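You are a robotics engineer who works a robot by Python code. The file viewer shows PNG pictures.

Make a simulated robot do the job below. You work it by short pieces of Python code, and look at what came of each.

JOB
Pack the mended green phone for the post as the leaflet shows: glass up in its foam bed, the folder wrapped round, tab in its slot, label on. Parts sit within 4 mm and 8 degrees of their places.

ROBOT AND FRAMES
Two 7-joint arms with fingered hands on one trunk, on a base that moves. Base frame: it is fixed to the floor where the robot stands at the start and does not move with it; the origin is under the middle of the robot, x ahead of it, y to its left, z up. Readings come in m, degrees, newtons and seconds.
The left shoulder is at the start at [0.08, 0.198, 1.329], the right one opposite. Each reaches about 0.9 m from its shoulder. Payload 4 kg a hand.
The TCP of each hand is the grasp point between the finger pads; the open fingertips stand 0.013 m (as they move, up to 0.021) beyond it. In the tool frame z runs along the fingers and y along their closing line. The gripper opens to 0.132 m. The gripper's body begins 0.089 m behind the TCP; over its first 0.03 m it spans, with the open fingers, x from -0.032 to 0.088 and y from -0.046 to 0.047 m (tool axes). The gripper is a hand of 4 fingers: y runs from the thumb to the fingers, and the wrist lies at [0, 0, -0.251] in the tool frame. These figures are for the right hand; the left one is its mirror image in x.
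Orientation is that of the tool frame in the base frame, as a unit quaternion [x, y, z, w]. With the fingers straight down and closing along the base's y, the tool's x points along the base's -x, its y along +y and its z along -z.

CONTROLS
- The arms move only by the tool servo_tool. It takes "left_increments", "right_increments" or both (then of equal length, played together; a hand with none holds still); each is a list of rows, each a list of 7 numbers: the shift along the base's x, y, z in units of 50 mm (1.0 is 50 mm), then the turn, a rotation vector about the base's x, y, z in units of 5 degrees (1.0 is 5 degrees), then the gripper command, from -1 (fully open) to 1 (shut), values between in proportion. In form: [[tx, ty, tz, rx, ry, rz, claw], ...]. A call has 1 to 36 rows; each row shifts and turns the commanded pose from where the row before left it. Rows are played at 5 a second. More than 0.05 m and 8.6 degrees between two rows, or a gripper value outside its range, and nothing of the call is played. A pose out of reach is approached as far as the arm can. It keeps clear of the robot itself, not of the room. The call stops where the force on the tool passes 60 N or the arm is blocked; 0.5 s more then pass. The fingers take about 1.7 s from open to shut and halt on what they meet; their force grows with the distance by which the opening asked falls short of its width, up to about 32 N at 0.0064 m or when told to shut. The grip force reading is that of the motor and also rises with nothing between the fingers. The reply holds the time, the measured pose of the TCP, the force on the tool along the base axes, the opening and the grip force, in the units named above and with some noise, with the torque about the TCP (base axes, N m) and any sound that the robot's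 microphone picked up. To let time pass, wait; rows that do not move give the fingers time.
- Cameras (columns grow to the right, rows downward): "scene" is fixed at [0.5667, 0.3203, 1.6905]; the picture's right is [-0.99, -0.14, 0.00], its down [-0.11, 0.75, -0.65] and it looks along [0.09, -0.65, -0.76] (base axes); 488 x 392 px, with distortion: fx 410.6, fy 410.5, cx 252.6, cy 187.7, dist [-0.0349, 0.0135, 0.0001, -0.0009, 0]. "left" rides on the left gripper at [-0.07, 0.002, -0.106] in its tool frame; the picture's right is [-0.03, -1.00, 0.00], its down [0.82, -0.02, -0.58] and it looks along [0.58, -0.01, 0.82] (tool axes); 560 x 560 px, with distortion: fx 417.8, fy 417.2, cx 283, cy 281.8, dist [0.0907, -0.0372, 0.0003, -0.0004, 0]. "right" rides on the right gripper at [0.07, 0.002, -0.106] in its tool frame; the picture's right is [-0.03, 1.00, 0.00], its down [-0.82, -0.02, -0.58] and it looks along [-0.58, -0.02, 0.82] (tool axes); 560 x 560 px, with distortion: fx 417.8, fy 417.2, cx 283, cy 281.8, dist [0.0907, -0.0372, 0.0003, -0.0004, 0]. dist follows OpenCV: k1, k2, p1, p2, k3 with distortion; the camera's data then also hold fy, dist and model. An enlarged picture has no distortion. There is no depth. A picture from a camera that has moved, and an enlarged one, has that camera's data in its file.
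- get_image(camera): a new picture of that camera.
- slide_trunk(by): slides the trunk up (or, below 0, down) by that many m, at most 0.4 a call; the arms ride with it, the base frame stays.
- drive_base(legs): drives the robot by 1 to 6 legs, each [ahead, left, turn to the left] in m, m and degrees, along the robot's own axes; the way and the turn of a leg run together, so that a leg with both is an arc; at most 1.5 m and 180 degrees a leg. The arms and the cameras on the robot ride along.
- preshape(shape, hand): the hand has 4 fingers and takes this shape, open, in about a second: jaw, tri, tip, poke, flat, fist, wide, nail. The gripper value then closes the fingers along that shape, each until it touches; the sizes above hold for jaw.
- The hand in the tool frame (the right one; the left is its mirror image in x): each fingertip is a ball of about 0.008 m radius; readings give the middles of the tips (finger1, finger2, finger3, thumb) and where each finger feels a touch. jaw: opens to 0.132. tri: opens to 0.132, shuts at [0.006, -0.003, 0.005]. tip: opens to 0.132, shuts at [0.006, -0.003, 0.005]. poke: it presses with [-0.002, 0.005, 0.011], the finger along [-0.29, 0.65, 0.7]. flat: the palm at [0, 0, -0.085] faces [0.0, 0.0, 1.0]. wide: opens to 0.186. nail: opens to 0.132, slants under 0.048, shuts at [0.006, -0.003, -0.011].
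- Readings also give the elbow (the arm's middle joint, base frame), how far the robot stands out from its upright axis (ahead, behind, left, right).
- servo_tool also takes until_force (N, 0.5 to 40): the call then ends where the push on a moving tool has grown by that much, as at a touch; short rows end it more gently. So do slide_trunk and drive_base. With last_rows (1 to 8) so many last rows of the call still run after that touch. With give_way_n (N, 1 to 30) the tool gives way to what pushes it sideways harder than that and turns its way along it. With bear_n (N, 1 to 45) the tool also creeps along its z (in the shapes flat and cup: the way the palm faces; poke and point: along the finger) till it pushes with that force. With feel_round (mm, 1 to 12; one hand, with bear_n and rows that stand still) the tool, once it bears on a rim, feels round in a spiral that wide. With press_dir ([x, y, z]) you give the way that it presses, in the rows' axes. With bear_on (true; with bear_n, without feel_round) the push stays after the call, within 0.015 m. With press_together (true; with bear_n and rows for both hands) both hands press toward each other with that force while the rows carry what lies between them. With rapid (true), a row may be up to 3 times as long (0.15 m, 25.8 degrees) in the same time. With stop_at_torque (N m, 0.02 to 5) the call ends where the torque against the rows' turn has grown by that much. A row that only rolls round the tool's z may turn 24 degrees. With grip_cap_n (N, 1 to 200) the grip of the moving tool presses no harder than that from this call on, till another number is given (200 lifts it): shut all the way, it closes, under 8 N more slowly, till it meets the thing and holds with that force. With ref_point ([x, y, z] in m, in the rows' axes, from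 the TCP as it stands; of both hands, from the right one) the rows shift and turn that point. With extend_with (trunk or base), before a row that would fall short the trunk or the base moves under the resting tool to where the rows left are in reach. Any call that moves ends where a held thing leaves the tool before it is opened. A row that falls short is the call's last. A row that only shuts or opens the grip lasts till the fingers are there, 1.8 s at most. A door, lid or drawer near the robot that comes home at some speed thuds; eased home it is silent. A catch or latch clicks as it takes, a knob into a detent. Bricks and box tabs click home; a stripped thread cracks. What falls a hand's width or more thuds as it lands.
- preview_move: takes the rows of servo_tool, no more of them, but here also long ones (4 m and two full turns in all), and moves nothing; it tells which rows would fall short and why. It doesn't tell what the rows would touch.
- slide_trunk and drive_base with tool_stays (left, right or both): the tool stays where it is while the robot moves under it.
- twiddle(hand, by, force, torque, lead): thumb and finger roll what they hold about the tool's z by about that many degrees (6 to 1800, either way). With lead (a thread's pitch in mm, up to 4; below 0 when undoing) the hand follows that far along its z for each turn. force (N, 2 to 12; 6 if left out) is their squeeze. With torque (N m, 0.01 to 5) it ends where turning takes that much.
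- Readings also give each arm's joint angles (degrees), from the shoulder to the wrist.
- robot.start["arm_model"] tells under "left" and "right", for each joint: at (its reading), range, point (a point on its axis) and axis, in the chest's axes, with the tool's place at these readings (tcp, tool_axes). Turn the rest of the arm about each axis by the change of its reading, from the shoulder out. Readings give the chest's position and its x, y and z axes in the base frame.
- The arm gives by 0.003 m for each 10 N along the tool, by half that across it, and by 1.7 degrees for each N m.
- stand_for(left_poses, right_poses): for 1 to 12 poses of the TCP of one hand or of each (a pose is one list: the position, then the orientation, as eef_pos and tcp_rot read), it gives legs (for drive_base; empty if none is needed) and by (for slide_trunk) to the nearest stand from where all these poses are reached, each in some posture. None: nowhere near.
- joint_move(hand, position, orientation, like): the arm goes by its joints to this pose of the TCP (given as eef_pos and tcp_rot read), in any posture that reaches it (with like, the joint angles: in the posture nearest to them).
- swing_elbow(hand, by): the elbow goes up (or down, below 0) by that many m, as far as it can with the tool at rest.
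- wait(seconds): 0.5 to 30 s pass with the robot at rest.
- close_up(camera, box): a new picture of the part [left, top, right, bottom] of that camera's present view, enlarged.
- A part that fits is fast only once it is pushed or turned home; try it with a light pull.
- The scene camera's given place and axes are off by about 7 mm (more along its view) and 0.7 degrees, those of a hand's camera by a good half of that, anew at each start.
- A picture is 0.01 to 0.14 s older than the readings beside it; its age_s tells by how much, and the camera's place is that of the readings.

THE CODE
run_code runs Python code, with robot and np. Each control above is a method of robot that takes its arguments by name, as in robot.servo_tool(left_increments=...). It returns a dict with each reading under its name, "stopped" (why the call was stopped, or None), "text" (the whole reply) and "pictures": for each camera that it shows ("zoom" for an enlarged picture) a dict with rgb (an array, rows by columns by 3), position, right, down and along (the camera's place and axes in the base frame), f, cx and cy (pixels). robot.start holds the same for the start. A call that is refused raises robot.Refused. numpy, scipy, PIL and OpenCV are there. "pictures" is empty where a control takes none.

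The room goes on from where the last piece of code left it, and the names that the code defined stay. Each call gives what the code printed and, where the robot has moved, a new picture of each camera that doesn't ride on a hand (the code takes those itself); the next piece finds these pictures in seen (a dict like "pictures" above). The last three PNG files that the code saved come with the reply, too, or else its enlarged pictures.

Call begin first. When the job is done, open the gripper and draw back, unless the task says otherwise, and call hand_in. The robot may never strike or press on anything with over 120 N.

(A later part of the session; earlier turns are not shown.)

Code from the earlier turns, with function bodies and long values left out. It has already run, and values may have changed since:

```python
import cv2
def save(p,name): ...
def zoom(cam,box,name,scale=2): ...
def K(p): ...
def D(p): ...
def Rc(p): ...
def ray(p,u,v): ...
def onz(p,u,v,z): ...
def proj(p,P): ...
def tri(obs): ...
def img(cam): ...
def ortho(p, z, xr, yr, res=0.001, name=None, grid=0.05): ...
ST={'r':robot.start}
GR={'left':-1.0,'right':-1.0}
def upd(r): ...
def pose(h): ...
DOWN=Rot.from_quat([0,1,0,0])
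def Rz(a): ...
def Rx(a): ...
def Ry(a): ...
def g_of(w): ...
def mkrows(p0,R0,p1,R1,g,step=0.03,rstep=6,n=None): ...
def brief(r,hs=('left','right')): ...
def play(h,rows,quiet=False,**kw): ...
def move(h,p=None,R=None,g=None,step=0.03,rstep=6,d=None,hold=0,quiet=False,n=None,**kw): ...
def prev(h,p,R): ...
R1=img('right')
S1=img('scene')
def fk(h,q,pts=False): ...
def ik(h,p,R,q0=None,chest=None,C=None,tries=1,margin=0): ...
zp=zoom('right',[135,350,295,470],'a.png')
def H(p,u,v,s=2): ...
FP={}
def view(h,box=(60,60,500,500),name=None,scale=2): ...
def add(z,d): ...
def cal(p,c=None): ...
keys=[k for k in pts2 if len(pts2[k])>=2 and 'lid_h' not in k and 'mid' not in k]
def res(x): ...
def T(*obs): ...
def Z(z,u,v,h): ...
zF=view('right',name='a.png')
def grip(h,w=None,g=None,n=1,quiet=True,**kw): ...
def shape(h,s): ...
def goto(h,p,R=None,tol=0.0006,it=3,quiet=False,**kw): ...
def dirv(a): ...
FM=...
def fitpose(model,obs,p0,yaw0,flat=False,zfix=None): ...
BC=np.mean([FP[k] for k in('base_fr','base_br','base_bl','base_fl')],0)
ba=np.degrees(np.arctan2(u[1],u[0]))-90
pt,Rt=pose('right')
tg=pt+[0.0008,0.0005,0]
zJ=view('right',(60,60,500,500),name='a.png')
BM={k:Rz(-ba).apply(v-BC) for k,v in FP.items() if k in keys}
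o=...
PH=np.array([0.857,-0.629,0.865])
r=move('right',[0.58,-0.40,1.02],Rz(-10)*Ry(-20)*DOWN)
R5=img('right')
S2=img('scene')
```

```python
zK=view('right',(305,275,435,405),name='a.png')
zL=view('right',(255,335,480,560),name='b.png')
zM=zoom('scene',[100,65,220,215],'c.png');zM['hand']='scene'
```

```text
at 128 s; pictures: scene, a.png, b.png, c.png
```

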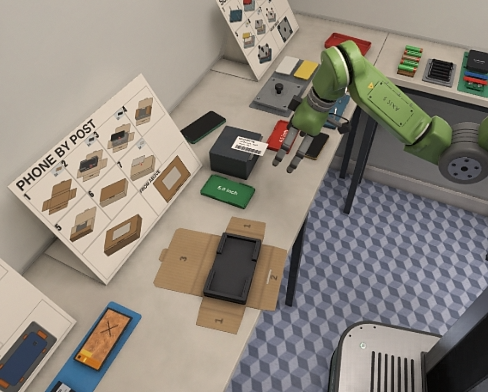

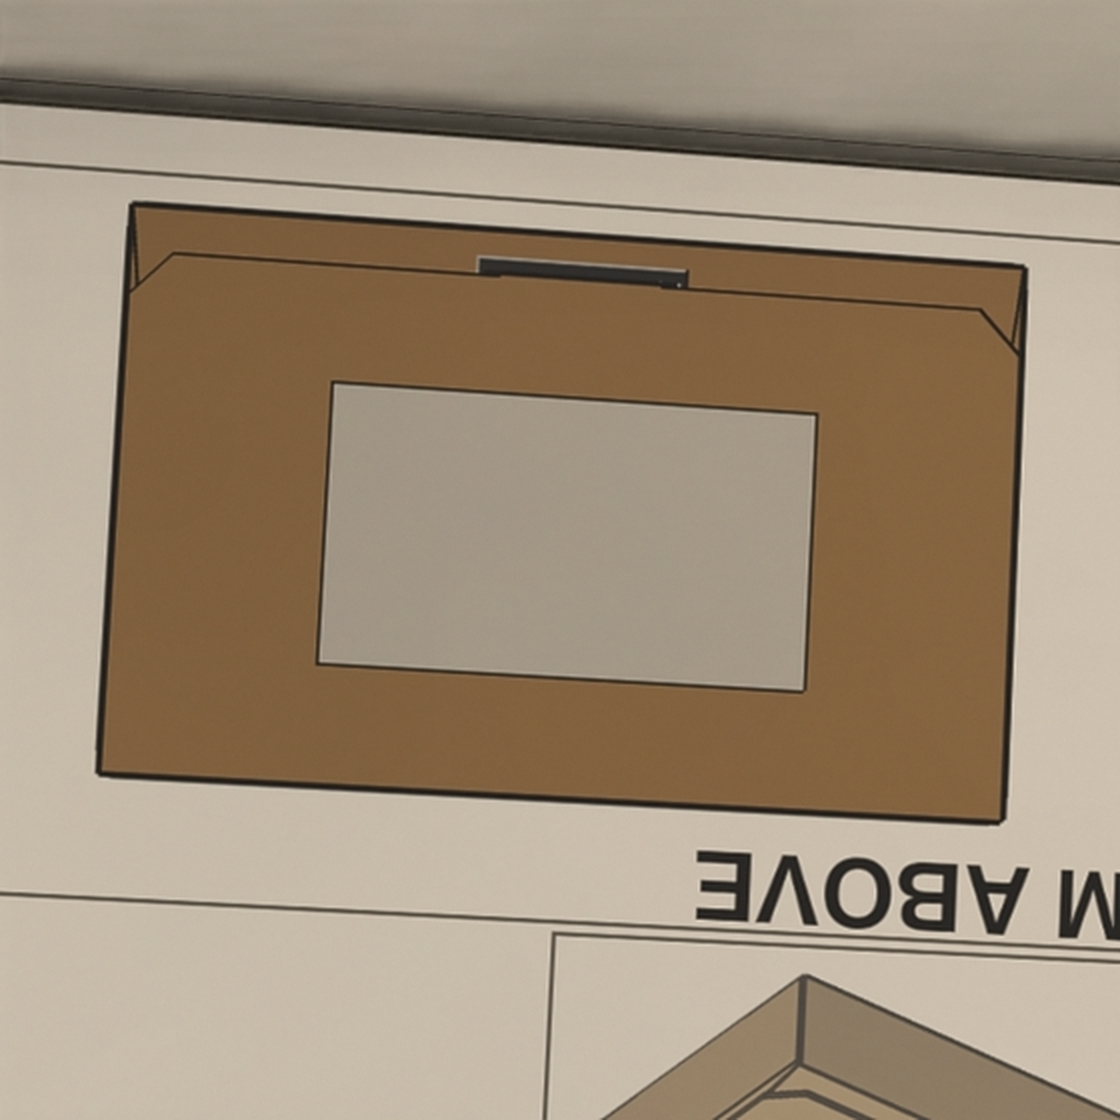

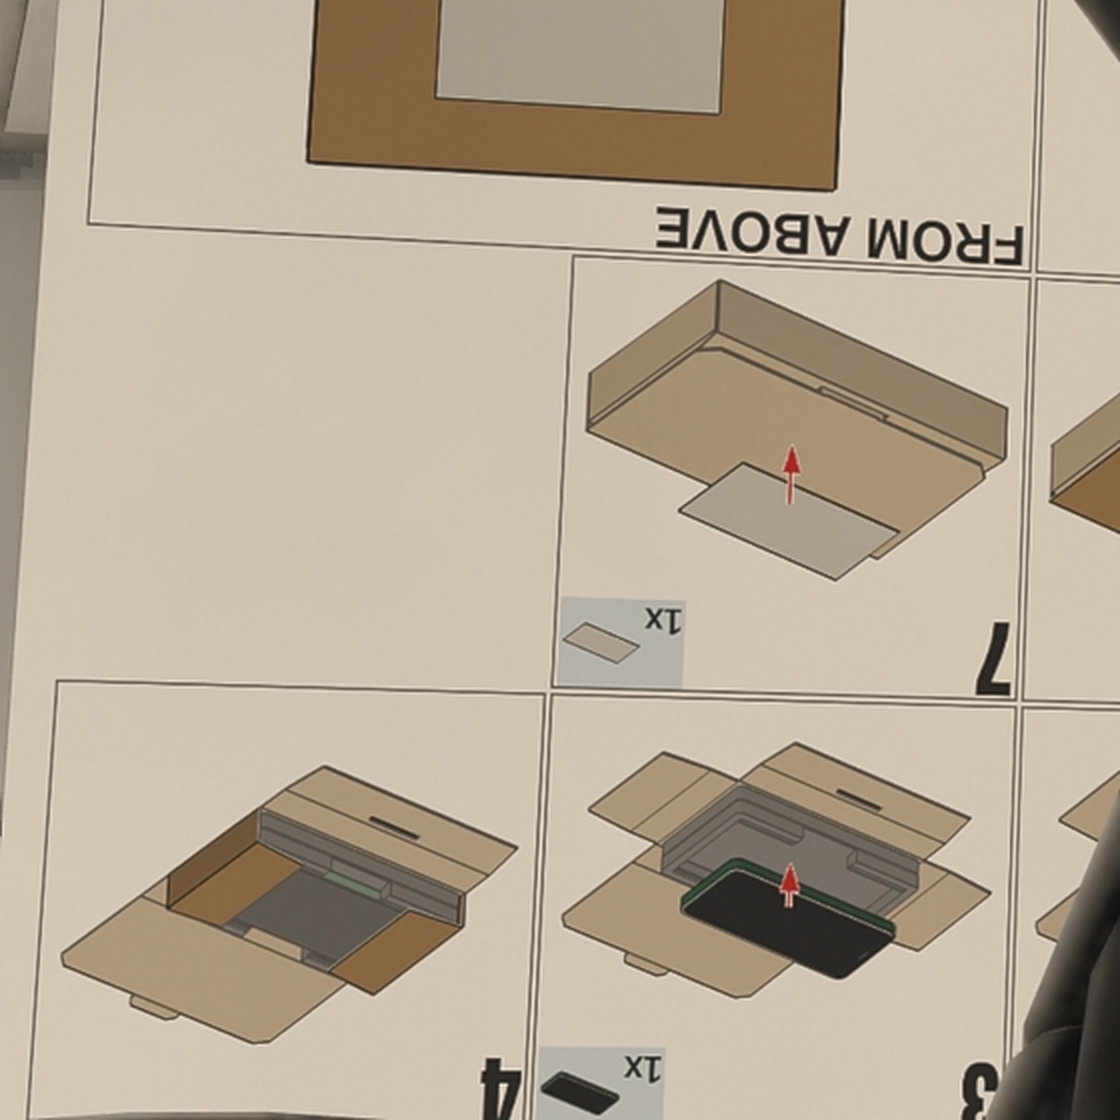

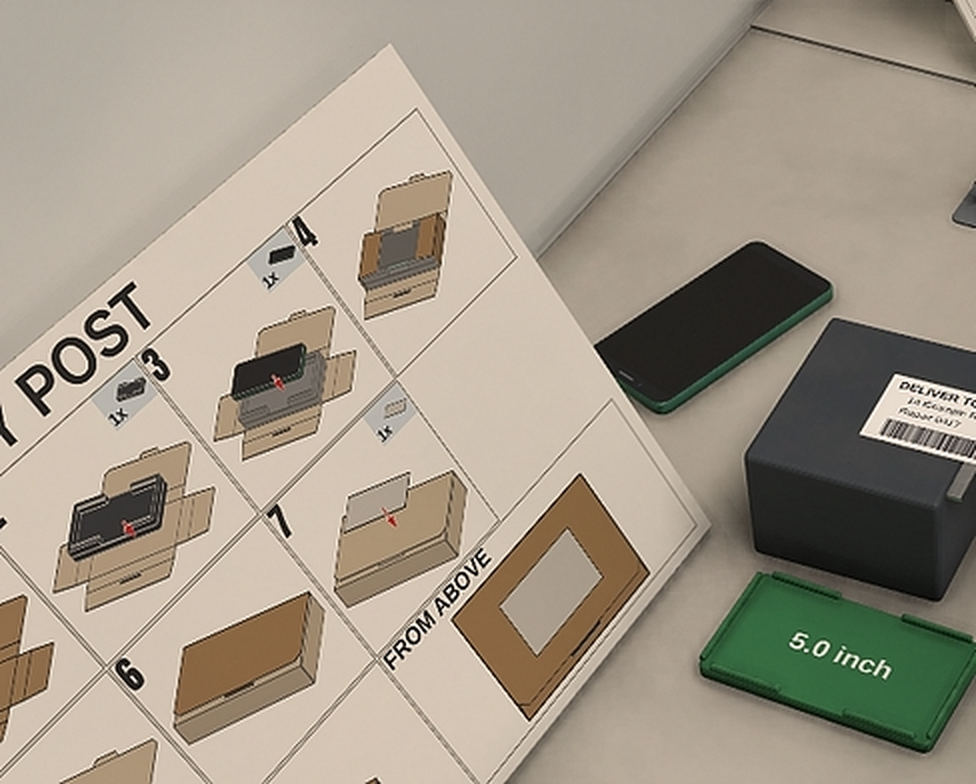

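```python
src=np.array([(132,203),(1026,267),(1003,823),(99,773)],'float32')
dst=np.array([(-0.0500,-0.0835),(-0.0500,0.0835),(0.0500,0.0835),(0.0500,-0.0835)],'float32')
Hm=cv2.getPerspectiveTransform(src,dst)
q=cv2.perspectiveTransform(np.array([[(332,381),(818,414),(805,691),(317,663),(174,253),(980,310),(478,257),(688,270),(688,289)]],'float32'),Hm)[0]
print(q,q[:4].mean(0))
A,e=T((zL,57,681),(zM,516,257));B,e2=T((zL,88,223),(zM,614,399));print(A,e,B,e2)
print('top',A+(A-B)*1.2)
nn=dirv(-15.5);tt=dirv(74.5)
def drive_to(p,hd,**kw):
    x,y,h=ST['r']['robot x, y, heading']
    d=np.array([p[0]-x,p[1]-y,0]);dh=hd-h
    loc=Rz(-(h+dh/2)).apply(d)
    r=upd(robot.drive_base(legs=[[float(loc[0]),float(loc[1]),float(dh)]],**kw));brief(r);print(r['robot x, y, heading'],r['chest position']);return r
r=move('right',[0.50,-0.50,1.02],Rz(10)*Ry(-15)*DOWN)
r=drive_to(0.18*nn+0.025*tt,-15.5)
```

```text
[[-0.021  -0.0453]
 [-0.0209  0.0452]
 [ 0.0286  0.0452]
 [ 0.0287 -0.0452]
 [-0.0417 -0.0754]
 [-0.0416  0.0751]
 [-0.0448 -0.0196]
 [-0.0451  0.0196]
 [-0.0417  0.0198]] [ 0.0038 -0.    ]
[ 0.9104 -0.4849  1.0142] [0.0005, 0.0005] [ 0.8666 -0.4696  0.9378] [0.0002, 0.0002]
top [ 0.9629 -0.5032  1.1058]
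t=129.7 stop=None
 right p=[ 0.5003 -0.5037  1.02  ] q=[-0.085  0.987  0.015  0.133] F=[0.2, 0.4, -0.7] M=[0.0, -0.02, -0.03] w=0.1111 gf=0.0
  # right joints allow a turn about the tool's z of: [190.0, -100.0]
t=131.4 stop=None
 left p=[0.5149 0.4979 1.0171] q=[ 0.984 -0.18  -0.002  0.002] F=[0.2, 0.4, 0.7] M=[0.01, 0.04, 0.05] w=0.1318 gf=0.1
 right p=[ 0.4759 -0.4757  1.0194] q=[0.008 0.991 0.    0.132] F=[-0.4, 0.2, -0.4] M=[-0.02, 0.02, -0.02] w=0.1111 gf=0.0
[0.1823, -0.0201, -15.8] [0.1847, -0.0168, 1.403]
at 131 s; pictures: scene
```

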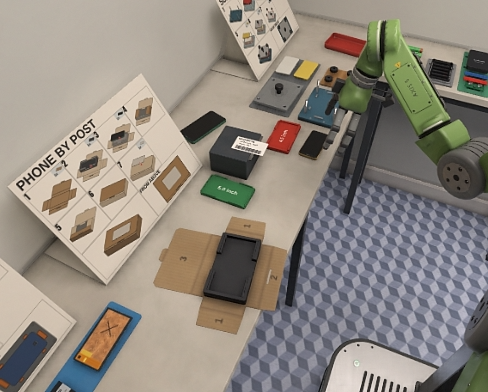

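```python
save(img('left'),'a.png');save(img('right'),'b.png')
```

```text
at 131 s; pictures: a.png, b.png
```

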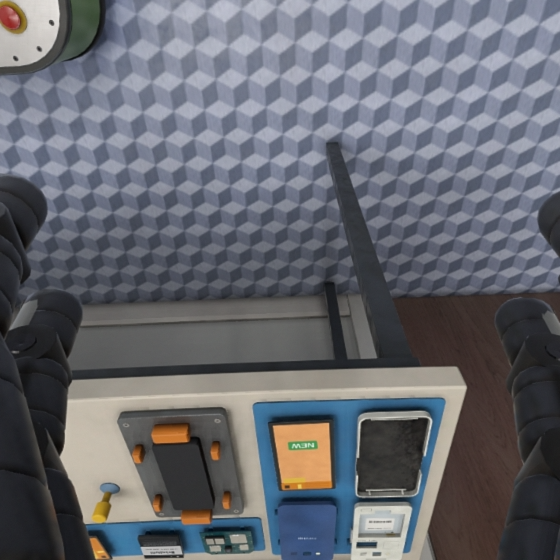

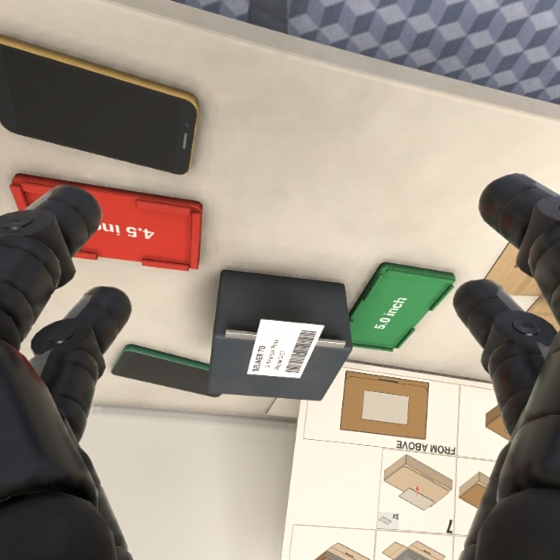

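```python
r=drive_to(0.365*nn+0.025*tt,-15.5)
ch=np.array(r['chest position'])
for dz in (0,-0.05,-0.1,-0.14):
    for p in ([0.857,-0.629,0.863],[0.857,-0.629,0.98],[0.83,-0.66,0.98],[0.68,-0.148,0.90],[0.68,-0.148,0.97]):
        e,q=ik('right',p,Rz(57 if p[0]>0.7 else 84)*DOWN,chest=ch+[0,0,dz]);print(dz,p,round(e,3),q.round())
```

```text
t=133.7 stop=None
 left p=[0.6899 0.4435 1.0193] q=[ 0.984 -0.179 -0.002 -0.001] F=[0.0, -0.2, -0.3] M=[-0.02, -0.03, 0.01] w=0.1318 gf=0.1
 right p=[ 0.6528 -0.5316  1.0193] q=[0.006 0.991 0.001 0.131] F=[0.0, -0.3, 0.7] M=[-0.02, 0.01, -0.02] w=0.1111 gf=0.0
[0.3607, -0.0677, -15.6] [0.3602, -0.0745, 1.4045]
0 [0.857, -0.629, 0.863] 0.031 [ 21.  63. -12.  19. 157.  81. -26.]
0 [0.857, -0.629, 0.98] 0.0 [ 21.  42.  25.  28. 142. 116. -42.]
0 [0.83, -0.66, 0.98] 0.0 [ 25.  41.  25.  29. 141. 117. -46.]
0 [0.68, -0.148, 0.9] 0.0 [-40. -28.  52.  79. 133. 129. -16.]
0 [0.68, -0.148, 0.97] 0.0 [-40. -30.  61.  83. 119. 150. -31.]
-0.05 [0.857, -0.629, 0.863] 0.0 [ 21.  48.  12.  22. 150.  99. -33.]
-0.05 [0.857, -0.629, 0.98] 0.0 [ 21.  41.  28.  33. 134. 128. -49.]
-0.05 [0.83, -0.66, 0.98] 0.0 [ 25.  41.  28.  34. 134. 129. -53.]
-0.05 [0.68, -0.148, 0.9] 0.0 [-40. -31.  60.  81. 125. 142. -25.]
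-0.05 [0.68, -0.148, 0.97] 0.0 [-40. -38.  80.  73. 114. 155. -36.]
-0.1 [0.857, -0.629, 0.863] 0.0 [ 21.  42.  23.  26. 144. 111. -39.]
-0.1 [0.857, -0.629, 0.98] 0.0 [ 21.  42.  33.  32. 128. 137. -55.]
-0.1 [0.83, -0.66, 0.98] 0.0 [ 25.  41.  35.  31. 128. 137. -59.]
-0.1 [0.68, -0.148, 0.9] 0.0 [-40. -34.  71.  79. 114. 155. -35.]
-0.1 [0.68, -0.148, 0.97] 0.008 [-40. -43.  95.  67. 106. 164. -44.]
-0.14 [0.857, -0.629, 0.863] 0.0 [ 21.  41.  25.  33. 138. 122. -45.]
-0.14 [0.857, -0.629, 0.98] 0.0 [ 21.  44.  38.  28. 124. 143. -59.]
-0.14 [0.83, -0.66, 0.98] 0.0 [ 25.  43.  40.  27. 124. 143. -63.]
-0.14 [0.68, -0.148, 0.9] 0.0 [-40. -42.  89.  68. 114. 155. -36.]
-0.14 [0.68, -0.148, 0.97] 0.144 [-40. -47.  95.  78. 106. 164. -44.]
at 134 s; pictures: scene
```

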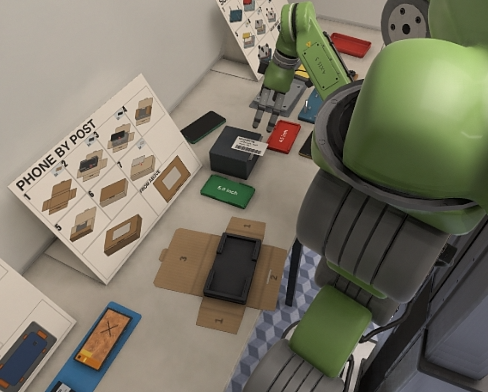

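```python
r=move('right',[0.78,-0.64,1.03],Rz(20)*DOWN,quiet=True)
r=upd(robot.slide_trunk(by=-0.06));brief(r)
zN=view('right',(60,60,500,500),name='a.png')
r=goto('right',[0.838,-0.658,0.95],Rz(57)*DOWN)
zO=view('right',(60,60,500,500),name='b.png');print(r['chest position'])
```

```text
t=137.4 stop=None
 left p=[0.6876 0.4432 0.9594] q=[ 0.984 -0.179 -0.001 -0.001] F=[-0.2, -1.1, -0.5] M=[0.01, -0.01, 0.03] w=0.1318 gf=0.1
 right p=[ 0.7776 -0.639   0.9702] q=[-0.173  0.985  0.    -0.001] F=[0.2, -0.5, -0.4] M=[-0.01, -0.01, 0.01] w=0.1111 gf=0.1
t=142.4 stop=None
 right p=[ 0.8397 -0.6589  0.9507] q=[-0.477  0.879 -0.003 -0.001] F=[-0.2, 0.3, -0.4] M=[-0.01, -0.01, 0.0] w=0.1111 gf=0.0
  # right joints allow a turn about the tool's z of: [220.0, -130.0]
[0.3605, -0.0747, 1.3419]
at 143 s; pictures: scene, a.png, b.png
```

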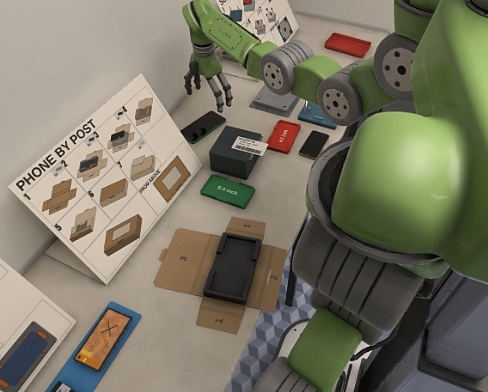

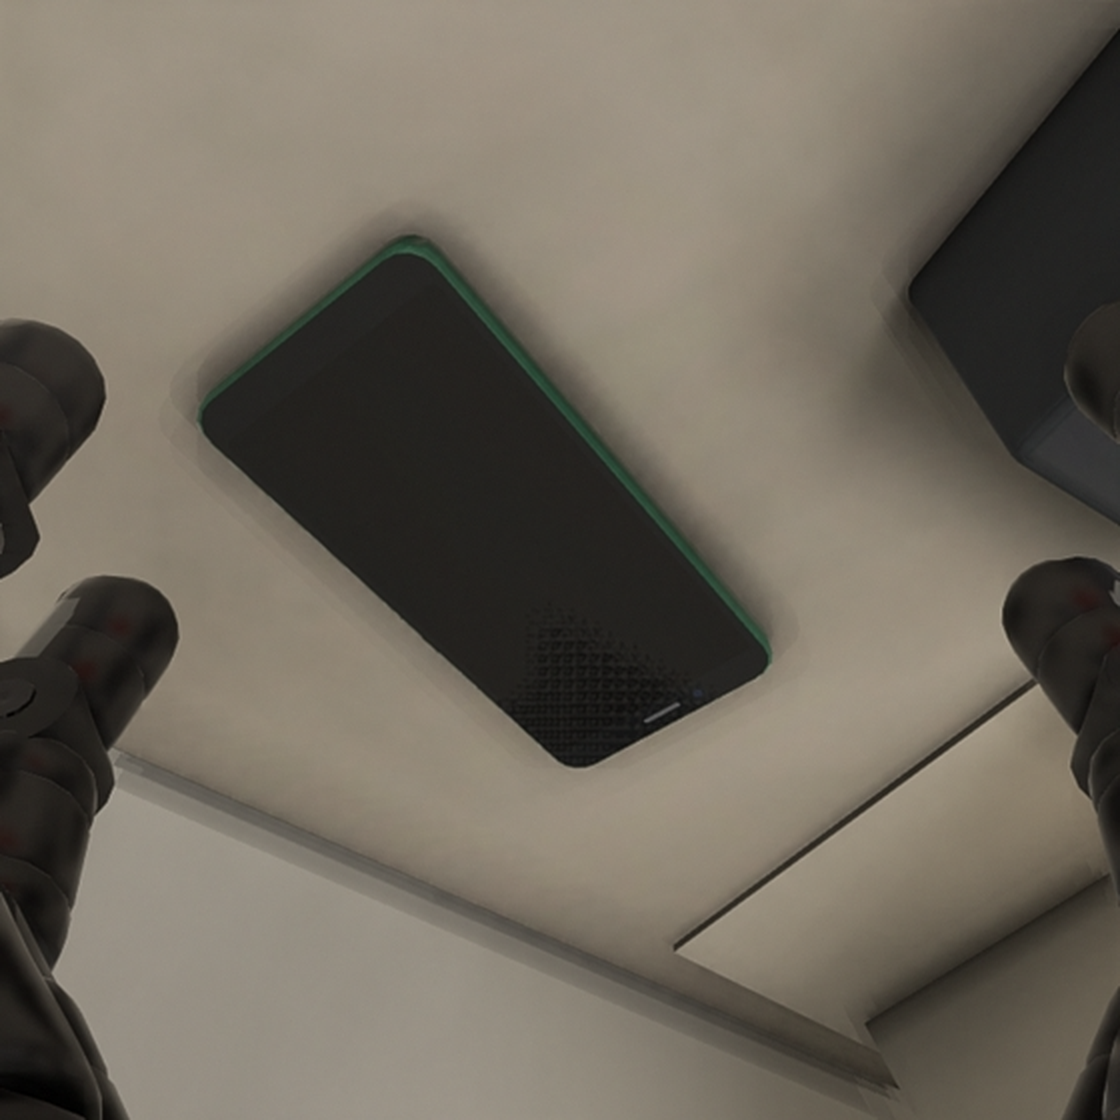

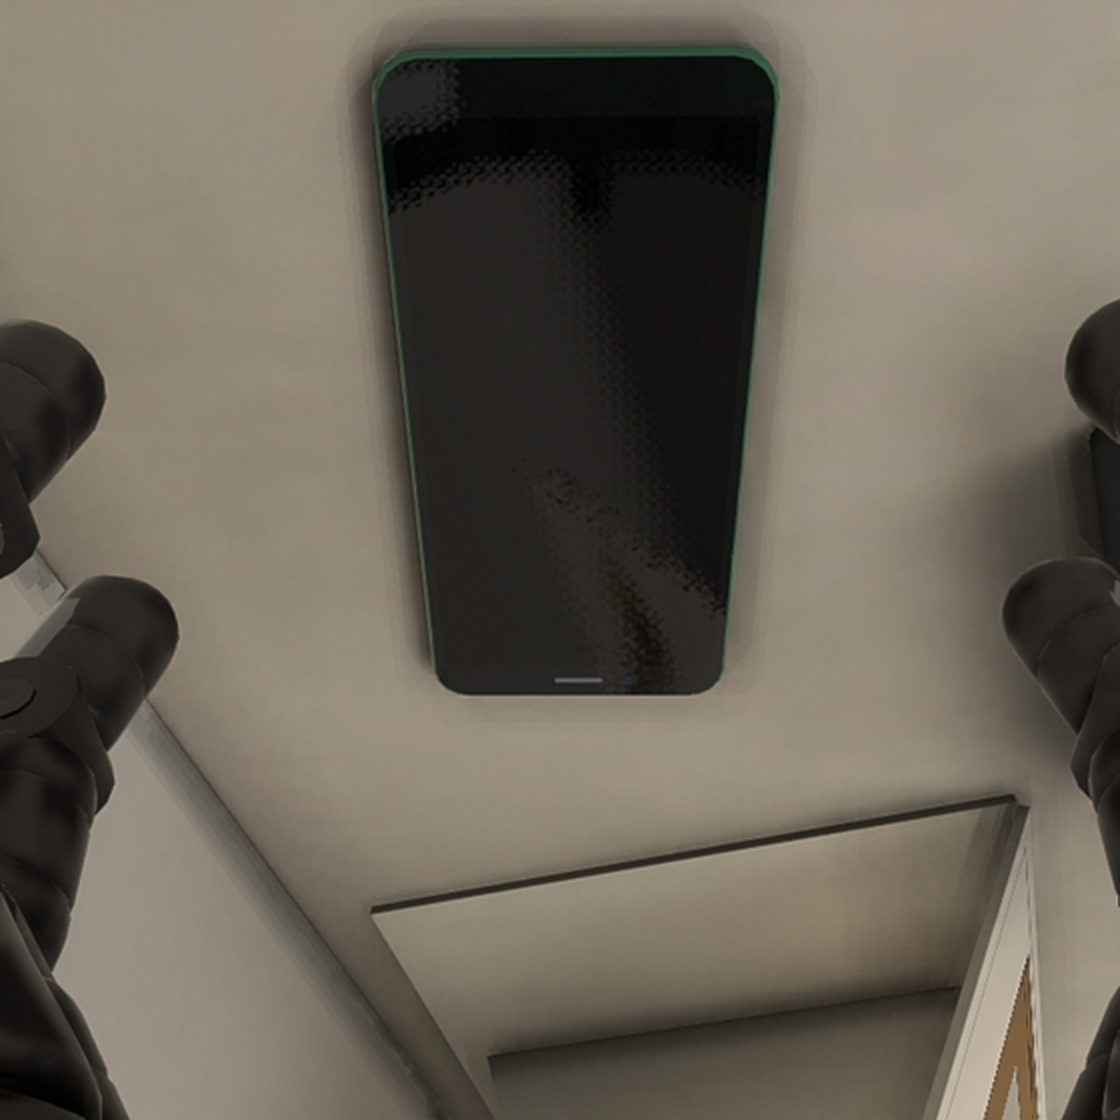

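```python
print(T((zN,661,713),(zO,578,680),(zp,940,720)),T((zN,698,693),(zO,627,680),(zp,971,682)))
h=0.8595
l1,l2=Z(zO,376,130,h),Z(zO,433,665,h);r1,r2=Z(zO,776,130,h),Z(zO,725,665,h)
e1=Z(zO,575,56,h);e2=Z(zO,578,695,h)
ax=(l2-l1+r2-r1);pa=np.degrees(np.arctan2(ax[1],ax[0]));u=dirv(pa);v=dirv(pa-90)
print(pa,'W',(l1-r1)@v,(l2-r2)@v,'L',(e2-e1)@u)
PC=u*((e1+e2)@u/2)+v*((l1+l2+r1+r2)@v/4);print(PC)
```

```text
(array([ 0.8988, -0.573 ,  0.8573]), [0.0007, 0.0017, 0.0011]) (array([ 0.8886, -0.5664,  0.8576]), [0.0007, 0.0017, 0.0011])
56.09178901360922 W 0.06998154371671353 0.07010778216519489 L 0.14409473340679463
[ 0.8615 -0.6285  0.    ]
at 143 s; pictures: none, as the robot has not moved
```

```python
Rp=Rz(pa)*DOWN
grip('right',0.086,n=2)
r=move('right',PC+[0,0,0.90],Rp,step=0.015,quiet=True)
r=goto('right',PC+[0,0,0.878],Rp,step=0.008)
save(img('right'),'a.png')
r=move('right',PC+[0,0,0.858],Rp,step=0.002,until_force=2)
r=grip('right',g=0.4,n=4,quiet=False,grip_cap_n=12)
print(r['right_fingertips'])
save(img('right'),'b.png')
```

```text
t=148.7 stop=None
 right p=[ 0.8615 -0.6289  0.8789] q=[-0.469  0.883  0.004 -0.002] F=[0.2, 0.6, -0.1] M=[-0.03, -0.01, 0.01] w=0.0855 gf=0.1
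  # right joints allow a turn about the tool's z of: [210.0, -140.0]
t=151.2 stop=stopped in row 10 (right hand): the force on the tool changed by as much as was asked; the commanded pose now lies on the row's line, as far along as the tool got
 right p=[ 0.8605 -0.6298  0.8652] q=[-0.472  0.882  0.002  0.   ] F=[0.7, 0.3, 0.0] M=[0.02, 0.04, -0.01] w=0.0855 gf=0.0
  # right joints allow a turn about the tool's z of: [200.0, -140.0] | stopped in row 10 (right hand): the force on the tool changed by as much as was asked; the commanded pose now lies on the row's line, as far along as the tool got
t=153.0 stop=None
 right p=[ 0.8603 -0.6296  0.8654] q=[-0.472  0.882  0.002 -0.001] F=[-0.3, -0.2, 1.0] M=[0.01, -0.01, -0.03] w=0.0663 gf=12.6
  # left_mean force: [0.15, 0.25, 0.07] | right_mean force: [-0.28, 0.2, 0.86] | right_touch: [[0.0185, 0.0339, 0.0065], [-0.0178, 0.0354, 0.0065], [-0.0183, -0.036, 0.006], [0.0173, -0.0367, 0.0062]] | right joints allow a turn about the tool's z of: [200.0, -140.0]
[[0.0184, 0.0389, 0.0048], [-0.0182, 0.0391, 0.0049], [-0.0177, -0.0407, 0.005], [0.0177, -0.0419, 0.0052]]
at 153 s; pictures: scene, a.png, b.png
```

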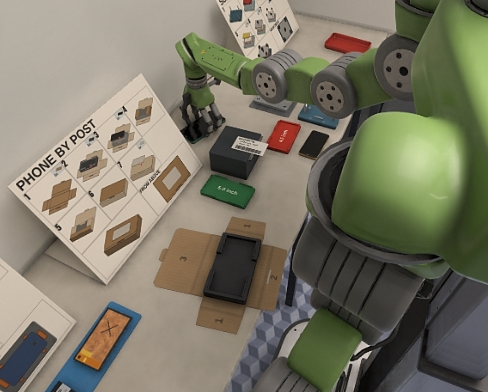

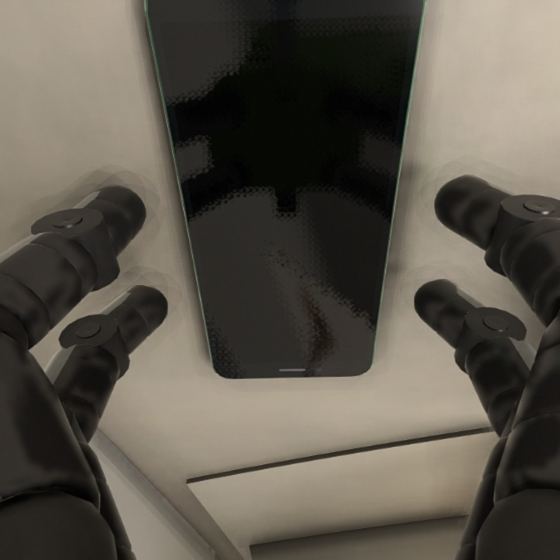

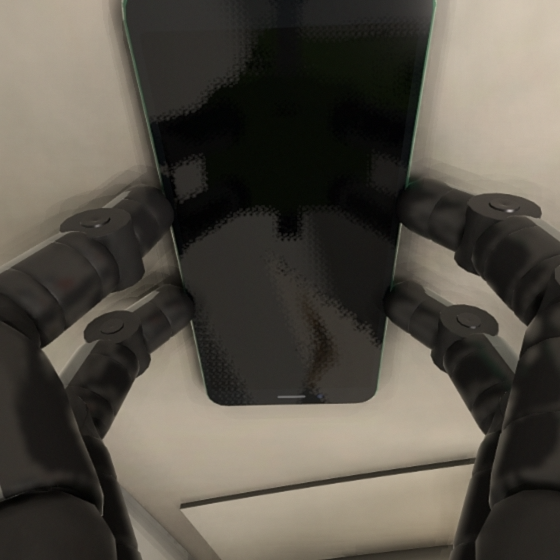

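```python
r=grip('right',0.080,n=2)
r=play('right',[[0]*6+[g_of(0.080)]]*6,bear_n=2)
r=grip('right',g=0.4,n=4,quiet=False,grip_cap_n=12)
r=move('right',d=[0,0,0.012],step=0.003,hold=3)
save(img('right'),'a.png')
```

```text
t=156.2 stop=None
 right p=[ 0.8607 -0.6296  0.8652] q=[-0.472  0.882 -0.001  0.002] F=[-0.4, -0.7, 2.2] M=[-0.05, -0.08, -0.03] w=0.0805 gf=0.1
  # left_mean force: [0.22, 0.3, 0.19] | right_mean force: [0.04, -0.01, 2.18] | right_touch: [-, [-0.0179, 0.0502, 0.0142], [-0.0177, -0.0506, 0.0155], -] | right joints allow a turn about the tool's z of: [200.0, -140.0]
t=157.8 stop=None
 right p=[ 0.8607 -0.6295  0.8652] q=[-0.473  0.881  0.     0.   ] F=[1.4, 0.6, 2.5] M=[0.0, 0.02, 0.02] w=0.0654 gf=11.9
  # left_mean force: [0.21, 0.06, 0.0] | right_mean force: [0.4, -0.13, 3.03] | right_touch: [[0.0179, 0.0346, 0.0069], [-0.0181, 0.0346, 0.0063], [-0.018, -0.0356, 0.0056], [0.0183, -0.0358, 0.0058]] | right joints allow a turn about the tool's z of: [200.0, -140.0]
t=159.5 stop=None
 right p=[ 0.8605 -0.6285  0.8744] q=[-0.471  0.882  0.001 -0.001] F=[0.1, -0.4, -1.8] M=[0.02, -0.01, -0.02] w=0.0654 gf=12.0
  # left_mean force: [-0.18, 0.14, -0.05] | right_mean force: [0.03, 0.09, -1.69] | right_touch: [[0.0184, 0.0347, 0.007], [-0.0183, 0.0344, 0.0063], [-0.0182, -0.0359, 0.0064], [0.0176, -0.0361, 0.0064]] | right joints allow a turn about the tool's z of: [210.0, -140.0]
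at 160 s; pictures: scene, a.png
```

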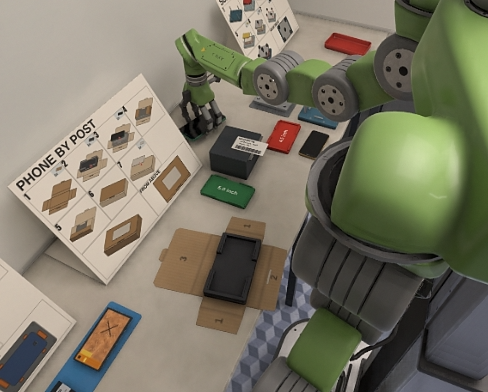

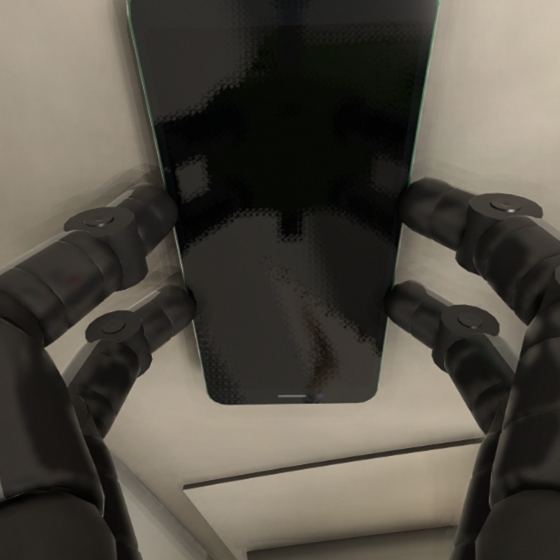

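```python
r=upd(robot.wait(seconds=6));brief(r,('right',))
tz=np.mean([t[2] for t in r['right_touch']]) if isinstance(r.get('right_touch'),list) and all(isinstance(t,list) for t in r['right_touch']) else None
print(r.get('right_touch'),tz)
save(img('right'),'a.png')
```

```text
t=165.5 stop=None
 right p=[ 0.8605 -0.6286  0.8744] q=[-0.471  0.882  0.001 -0.001] F=[0.4, 0.5, -1.6] M=[0.04, -0.01, -0.03] w=0.0654 gf=12.3
  # left_mean force: [-0.09, -0.02, -0.02] | right_mean force: [-0.06, -0.07, -1.64] | right_touch: [[0.0175, 0.0349, 0.0066], [-0.0184, 0.0345, 0.0061], [-0.0173, -0.0362, 0.0054], [0.0189, -0.0367, 0.007]]
[[0.0175, 0.0349, 0.0066], [-0.0184, 0.0345, 0.0061], [-0.0173, -0.0362, 0.0054], [0.0189, -0.0367, 0.007]] 0.006274999999999999
at 166 s; pictures: scene, a.png
```

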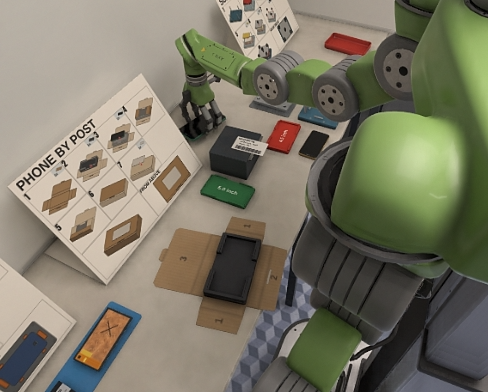

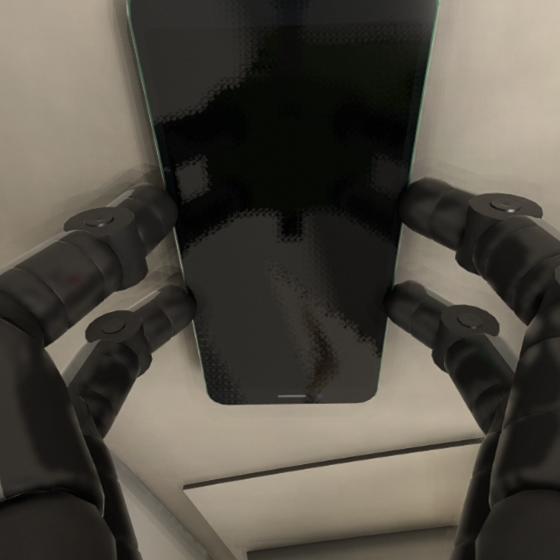

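```python
def path(h,wps,step=0.012,rstep=3,g=None,hold=1,**kw):
    p0,R0=pose(h);rows=[]
    if g is None: g=GR[h]
    for p,R in wps:
        if R is None: R=R0
        rows+=mkrows(p0,R0,p,R,g,step,rstep);p0=np.array(p);R0=R
    return play(h,rows+[[0]*6+[g]]*hold,**kw)
r=path('right',[([0.8605,-0.6286,0.965],None),([0.76,-0.56,0.965],Rz(66)*DOWN),([0.70,-0.40,0.965],Rz(76)*DOWN)])
if not r['stopped']:
    r=path('right',[([0.68,-0.28,0.95],Rz(84.4)*DOWN),([0.681,-0.147,0.91],Rz(84.4)*DOWN)])
print(r['right_joint angles'],r['chest position'])
zP=view('right',(0,0,560,560),name='a.png')
```

```text
t=168.3 stop=stopped in row 12 (right hand): the held thing left the tool; the commanded pose is now the measured one
 right p=[ 0.844  -0.6157  0.9645] q=[-0.486  0.874 -0.002 -0.001] F=[0.4, -0.2, 0.4] M=[-0.03, 0.01, -0.01] w=0.0307 gf=11.6
  # right joints allow a turn about the tool's z of: [230.0, -130.0] | stopped in row 12 (right hand): the held thing left the tool; the commanded pose is now the measured one
[20.3, 31.8, 39.5, 32.6, 132.8, 130.2, -51.0] [0.3597, -0.0743, 1.344]
at 169 s; pictures: scene, a.png
```

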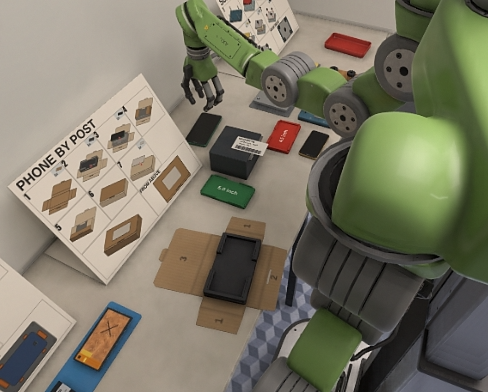

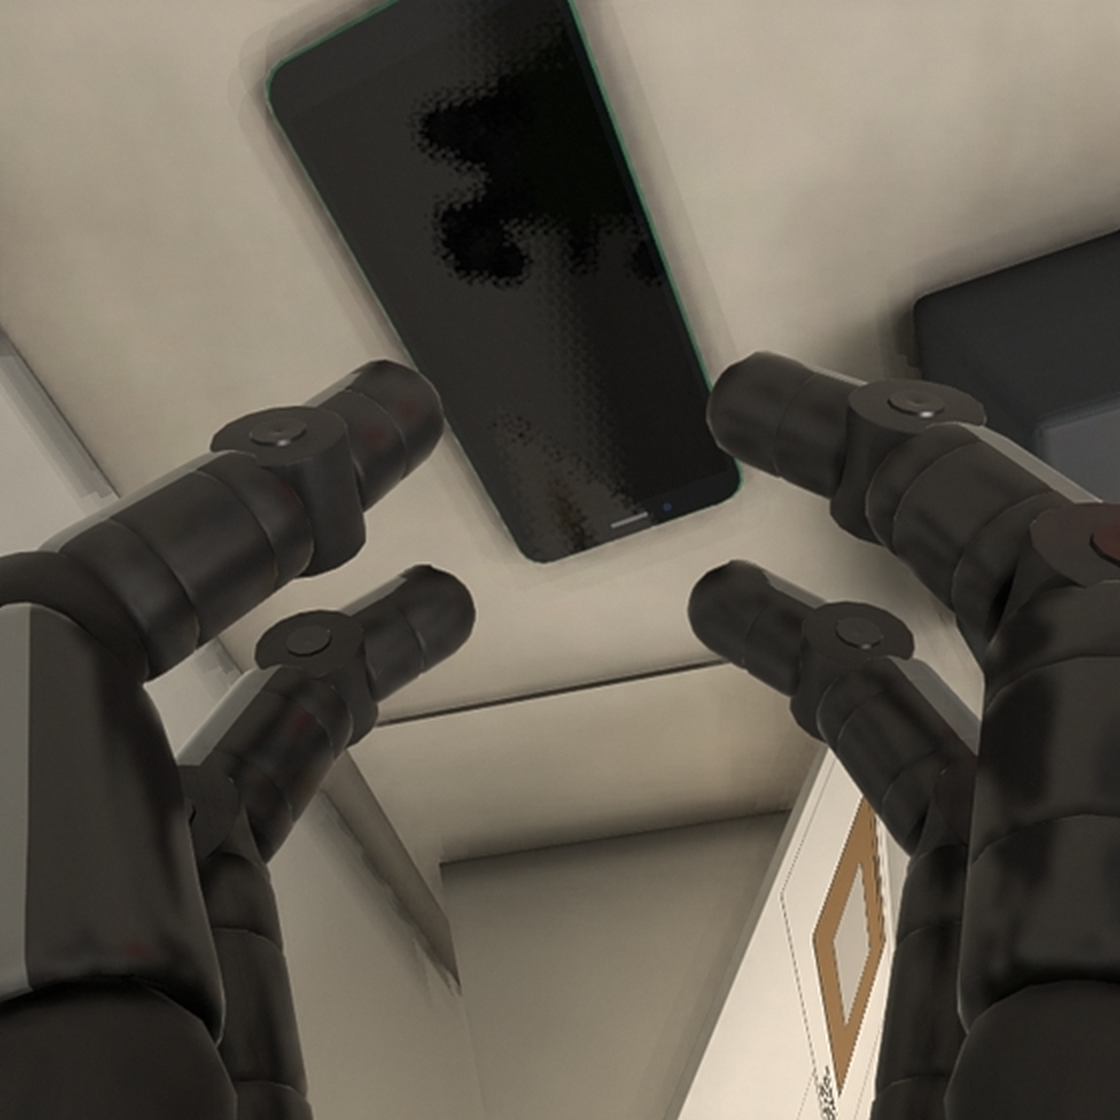

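```python
print(r['text'][-400:])
grip('right',0.11,n=3)
r=goto('right',[0.845,-0.665,0.94],Rz(75)*DOWN)
zO=view('right',(60,30,500,470),name='a.png')
zz=zoom('scene',[175,100,240,155],'b.png')
```

```text
he tool's z of: [230.0, -130.0]
trunk travel left (down, up): [-0.752, 0.088]
robot x, y, heading: [0.3605, -0.0677, -15.6]
stands out: [0.678, 0.275, 0.671, 0.487]
chest position: [0.3597, -0.0743, 1.344]
chest axes: [[0.9645, -0.264, -0.0027], [0.264, 0.9645, -0.0001], [0.0026, -0.0006, 1.0]]
stopped in row 12 (right hand): the held thing left the tool; the commanded pose is now the measured one
t=173.8 stop=None
 right p=[ 0.8447 -0.666   0.9401] q=[-0.607  0.795 -0.001 -0.001] F=[-0.6, -0.3, -0.3] M=[0.02, -0.02, 0.0] w=0.1096 gf=0.1
  # right joints allow a turn about the tool's z of: [240.0, -110.0]
at 174 s; pictures: scene, a.png, b.png
```

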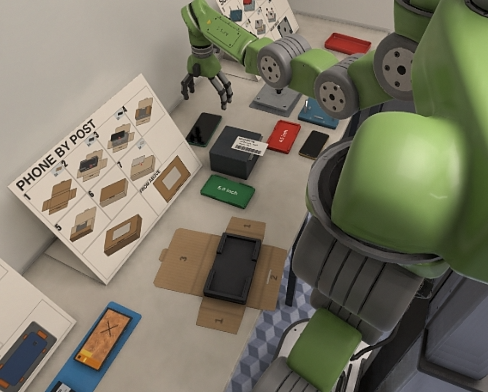

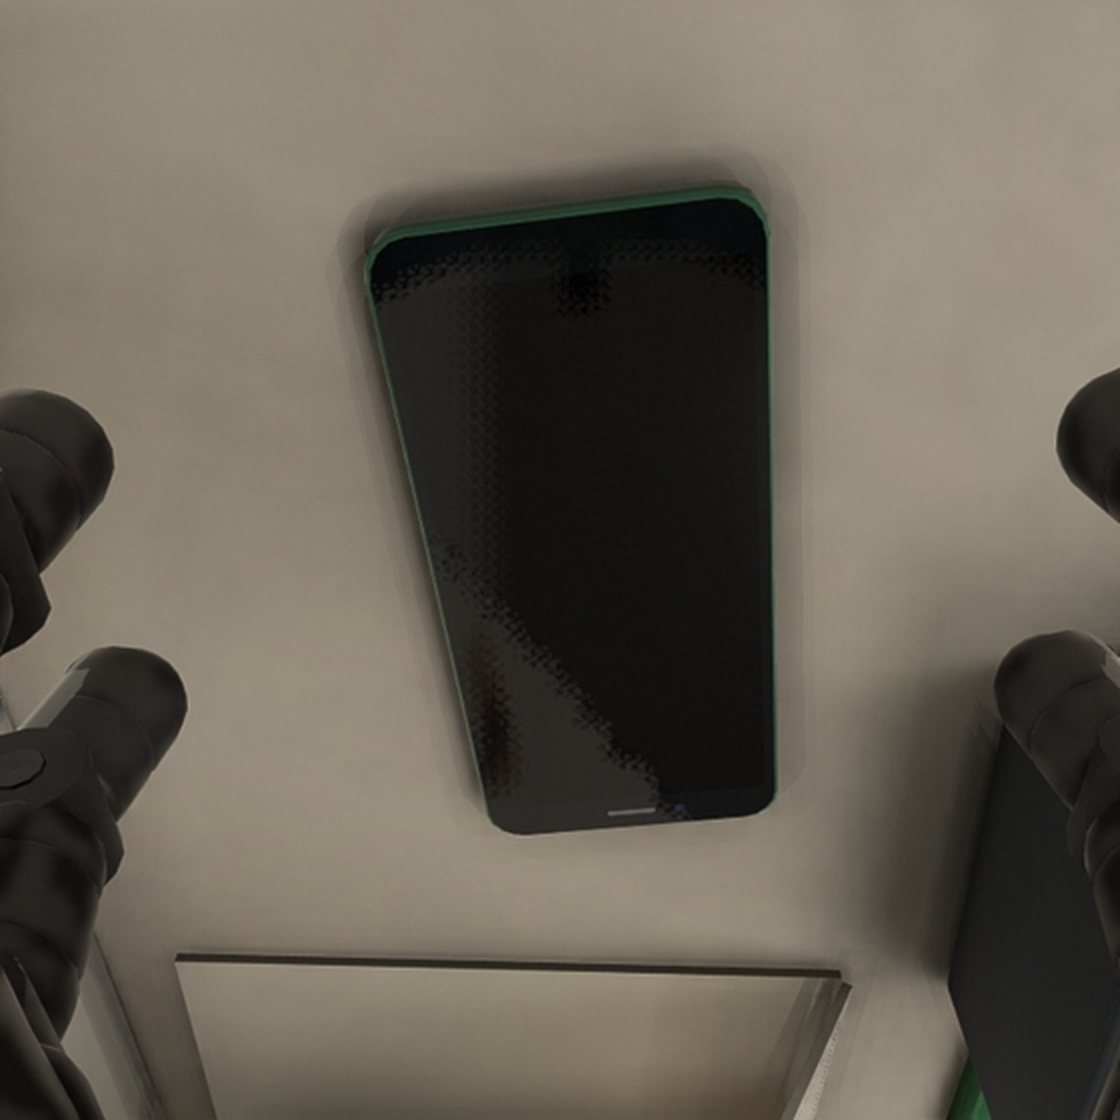

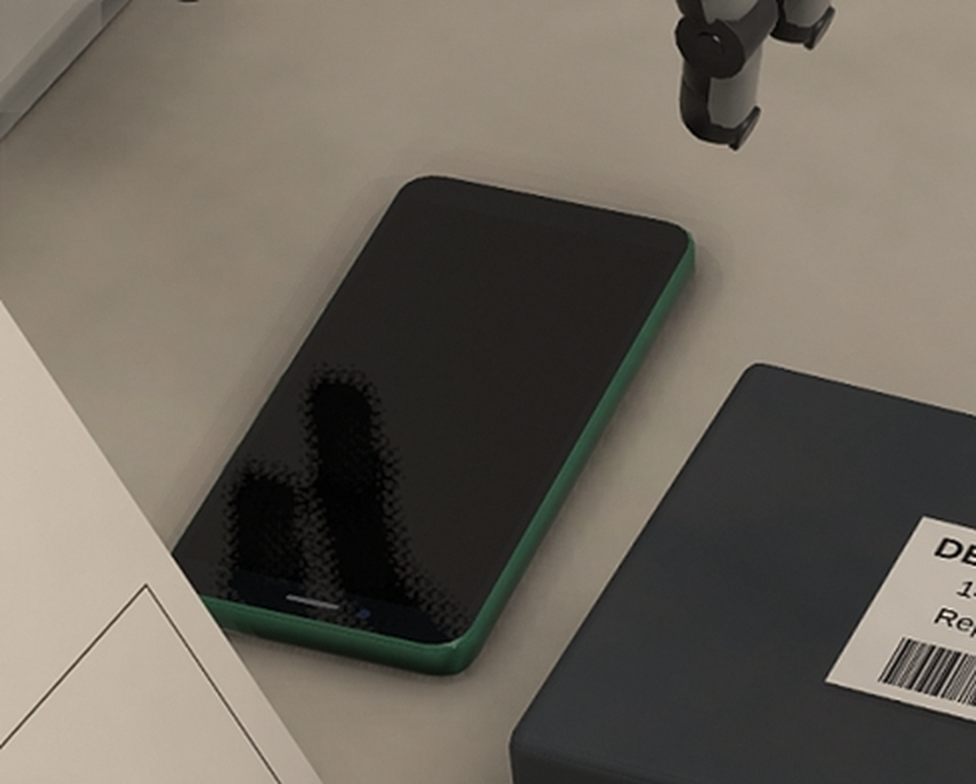

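```python
def phone_from(z,l1,l2,r1,r2,e1,e2,h=0.8595):
    l1,l2,r1,r2,e1,e2=[Z(z,*q,h) for q in (l1,l2,r1,r2,e1,e2)]
    ax=(l2-l1+r2-r1);pa=np.degrees(np.arctan2(ax[1],ax[0]));u=dirv(pa);v=dirv(pa-90)
    PC=u*((e1+e2)@u/2)+v*((l1+l2+r1+r2)@v/4)
    print('phone',PC,pa,'W',(l1-r1)@v,(l2-r2)@v,'L',(e2-e1)@u);return PC,pa
PC,pa=phone_from(zO,(373,310),(484,800),(770,280),(777,780),(560,217),(634,826))
Rp=Rz(pa)*DOWN
grip('right',0.080,n=2)
r=move('right',PC+[0,0,0.90],Rp,step=0.015,quiet=True)
r=goto('right',PC+[0,0,0.872],Rp,step=0.008)
save(img('right'),'a.png')
r=move('right',PC+[0,0,0.858],Rp,step=0.002,until_force=2)
r=grip('right',g=0.4,n=4,quiet=False,grip_cap_n=3);print(r['right_fingertips'])
r=play('right',[[0]*6+[0.4]]*10,bear_n=8);print(r['right_fingertips'])
```

```text
phone [ 0.8545 -0.618   0.    ] 80.13234042538969 W 0.06989184190714645 0.06993170377681422 L 0.14428921610662454
t=180.5 stop=None
 right p=[ 0.8543 -0.6166  0.8713] q=[-0.643  0.766  0.     0.001] F=[-0.4, -0.4, 0.9] M=[0.02, 0.0, 0.02] w=0.0795 gf=0.0
  # right joints allow a turn about the tool's z of: [230.0, -110.0]
t=182.3 stop=stopped in row 6 (right hand): the force on the tool changed by as much as was asked; the commanded pose now lies on the row's line, as far along as the tool got
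 right p=[ 0.8561 -0.618   0.8634] q=[-0.646  0.763  0.001  0.001] F=[-0.4, -0.5, -0.2] M=[-0.01, -0.01, 0.02] w=0.0796 gf=0.0
  # right joints allow a turn about the tool's z of: [230.0, -110.0] | stopped in row 6 (right hand): the force on the tool changed by as much as was asked; the commanded pose now lies on the row's line, as far along as the tool got
t=183.6 stop=None
 right p=[ 0.856  -0.6178  0.8635] q=[-0.646  0.763  0.     0.001] F=[0.6, -0.3, 0.4] M=[0.02, 0.01, -0.01] w=0.0677 gf=2.4
  # left_mean force: [0.12, 0.05, 0.08] | right_mean force: [-0.11, 0.2, 0.08] | right_touch: [[0.0177, 0.0366, 0.0066], [-0.0177, 0.0349, 0.0058], [-0.0177, -0.0363, 0.006], [0.0186, -0.0353, 0.0056]] | right joints allow a turn about the tool's z of: [230.0, -110.0]
[[0.0193, 0.0424, 0.0051], [-0.0176, 0.0423, 0.0052], [-0.0188, -0.0432, 0.0048], [0.0178, -0.042, 0.0049]]
t=185.8 stop=None
 right p=[ 0.8559 -0.6186  0.8645] q=[-0.646  0.763  0.     0.002] F=[-1.1, 0.8, 6.6] M=[0.1, 0.1, 0.01] w=0.0670 gf=2.3
  # left_mean force: [-0.11, -0.04, -0.13] | right_mean force: [-0.8, 0.28, 7.16] | right_touch: [[0.0187, 0.0381, 0.008], [-0.0185, 0.0389, 0.0102], [-0.0176, -0.0393, 0.0099], [0.0183, -0.0355, 0.007]] | right joints allow a turn about the tool's z of: [230.0, -120.0]
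[[0.0193, 0.0424, 0.0051], [-0.0176, 0.0423, 0.0052], [-0.0188, -0.0432, 0.0048], [0.0179, -0.0407, 0.005]]
at 186 s; pictures: scene, a.png
```

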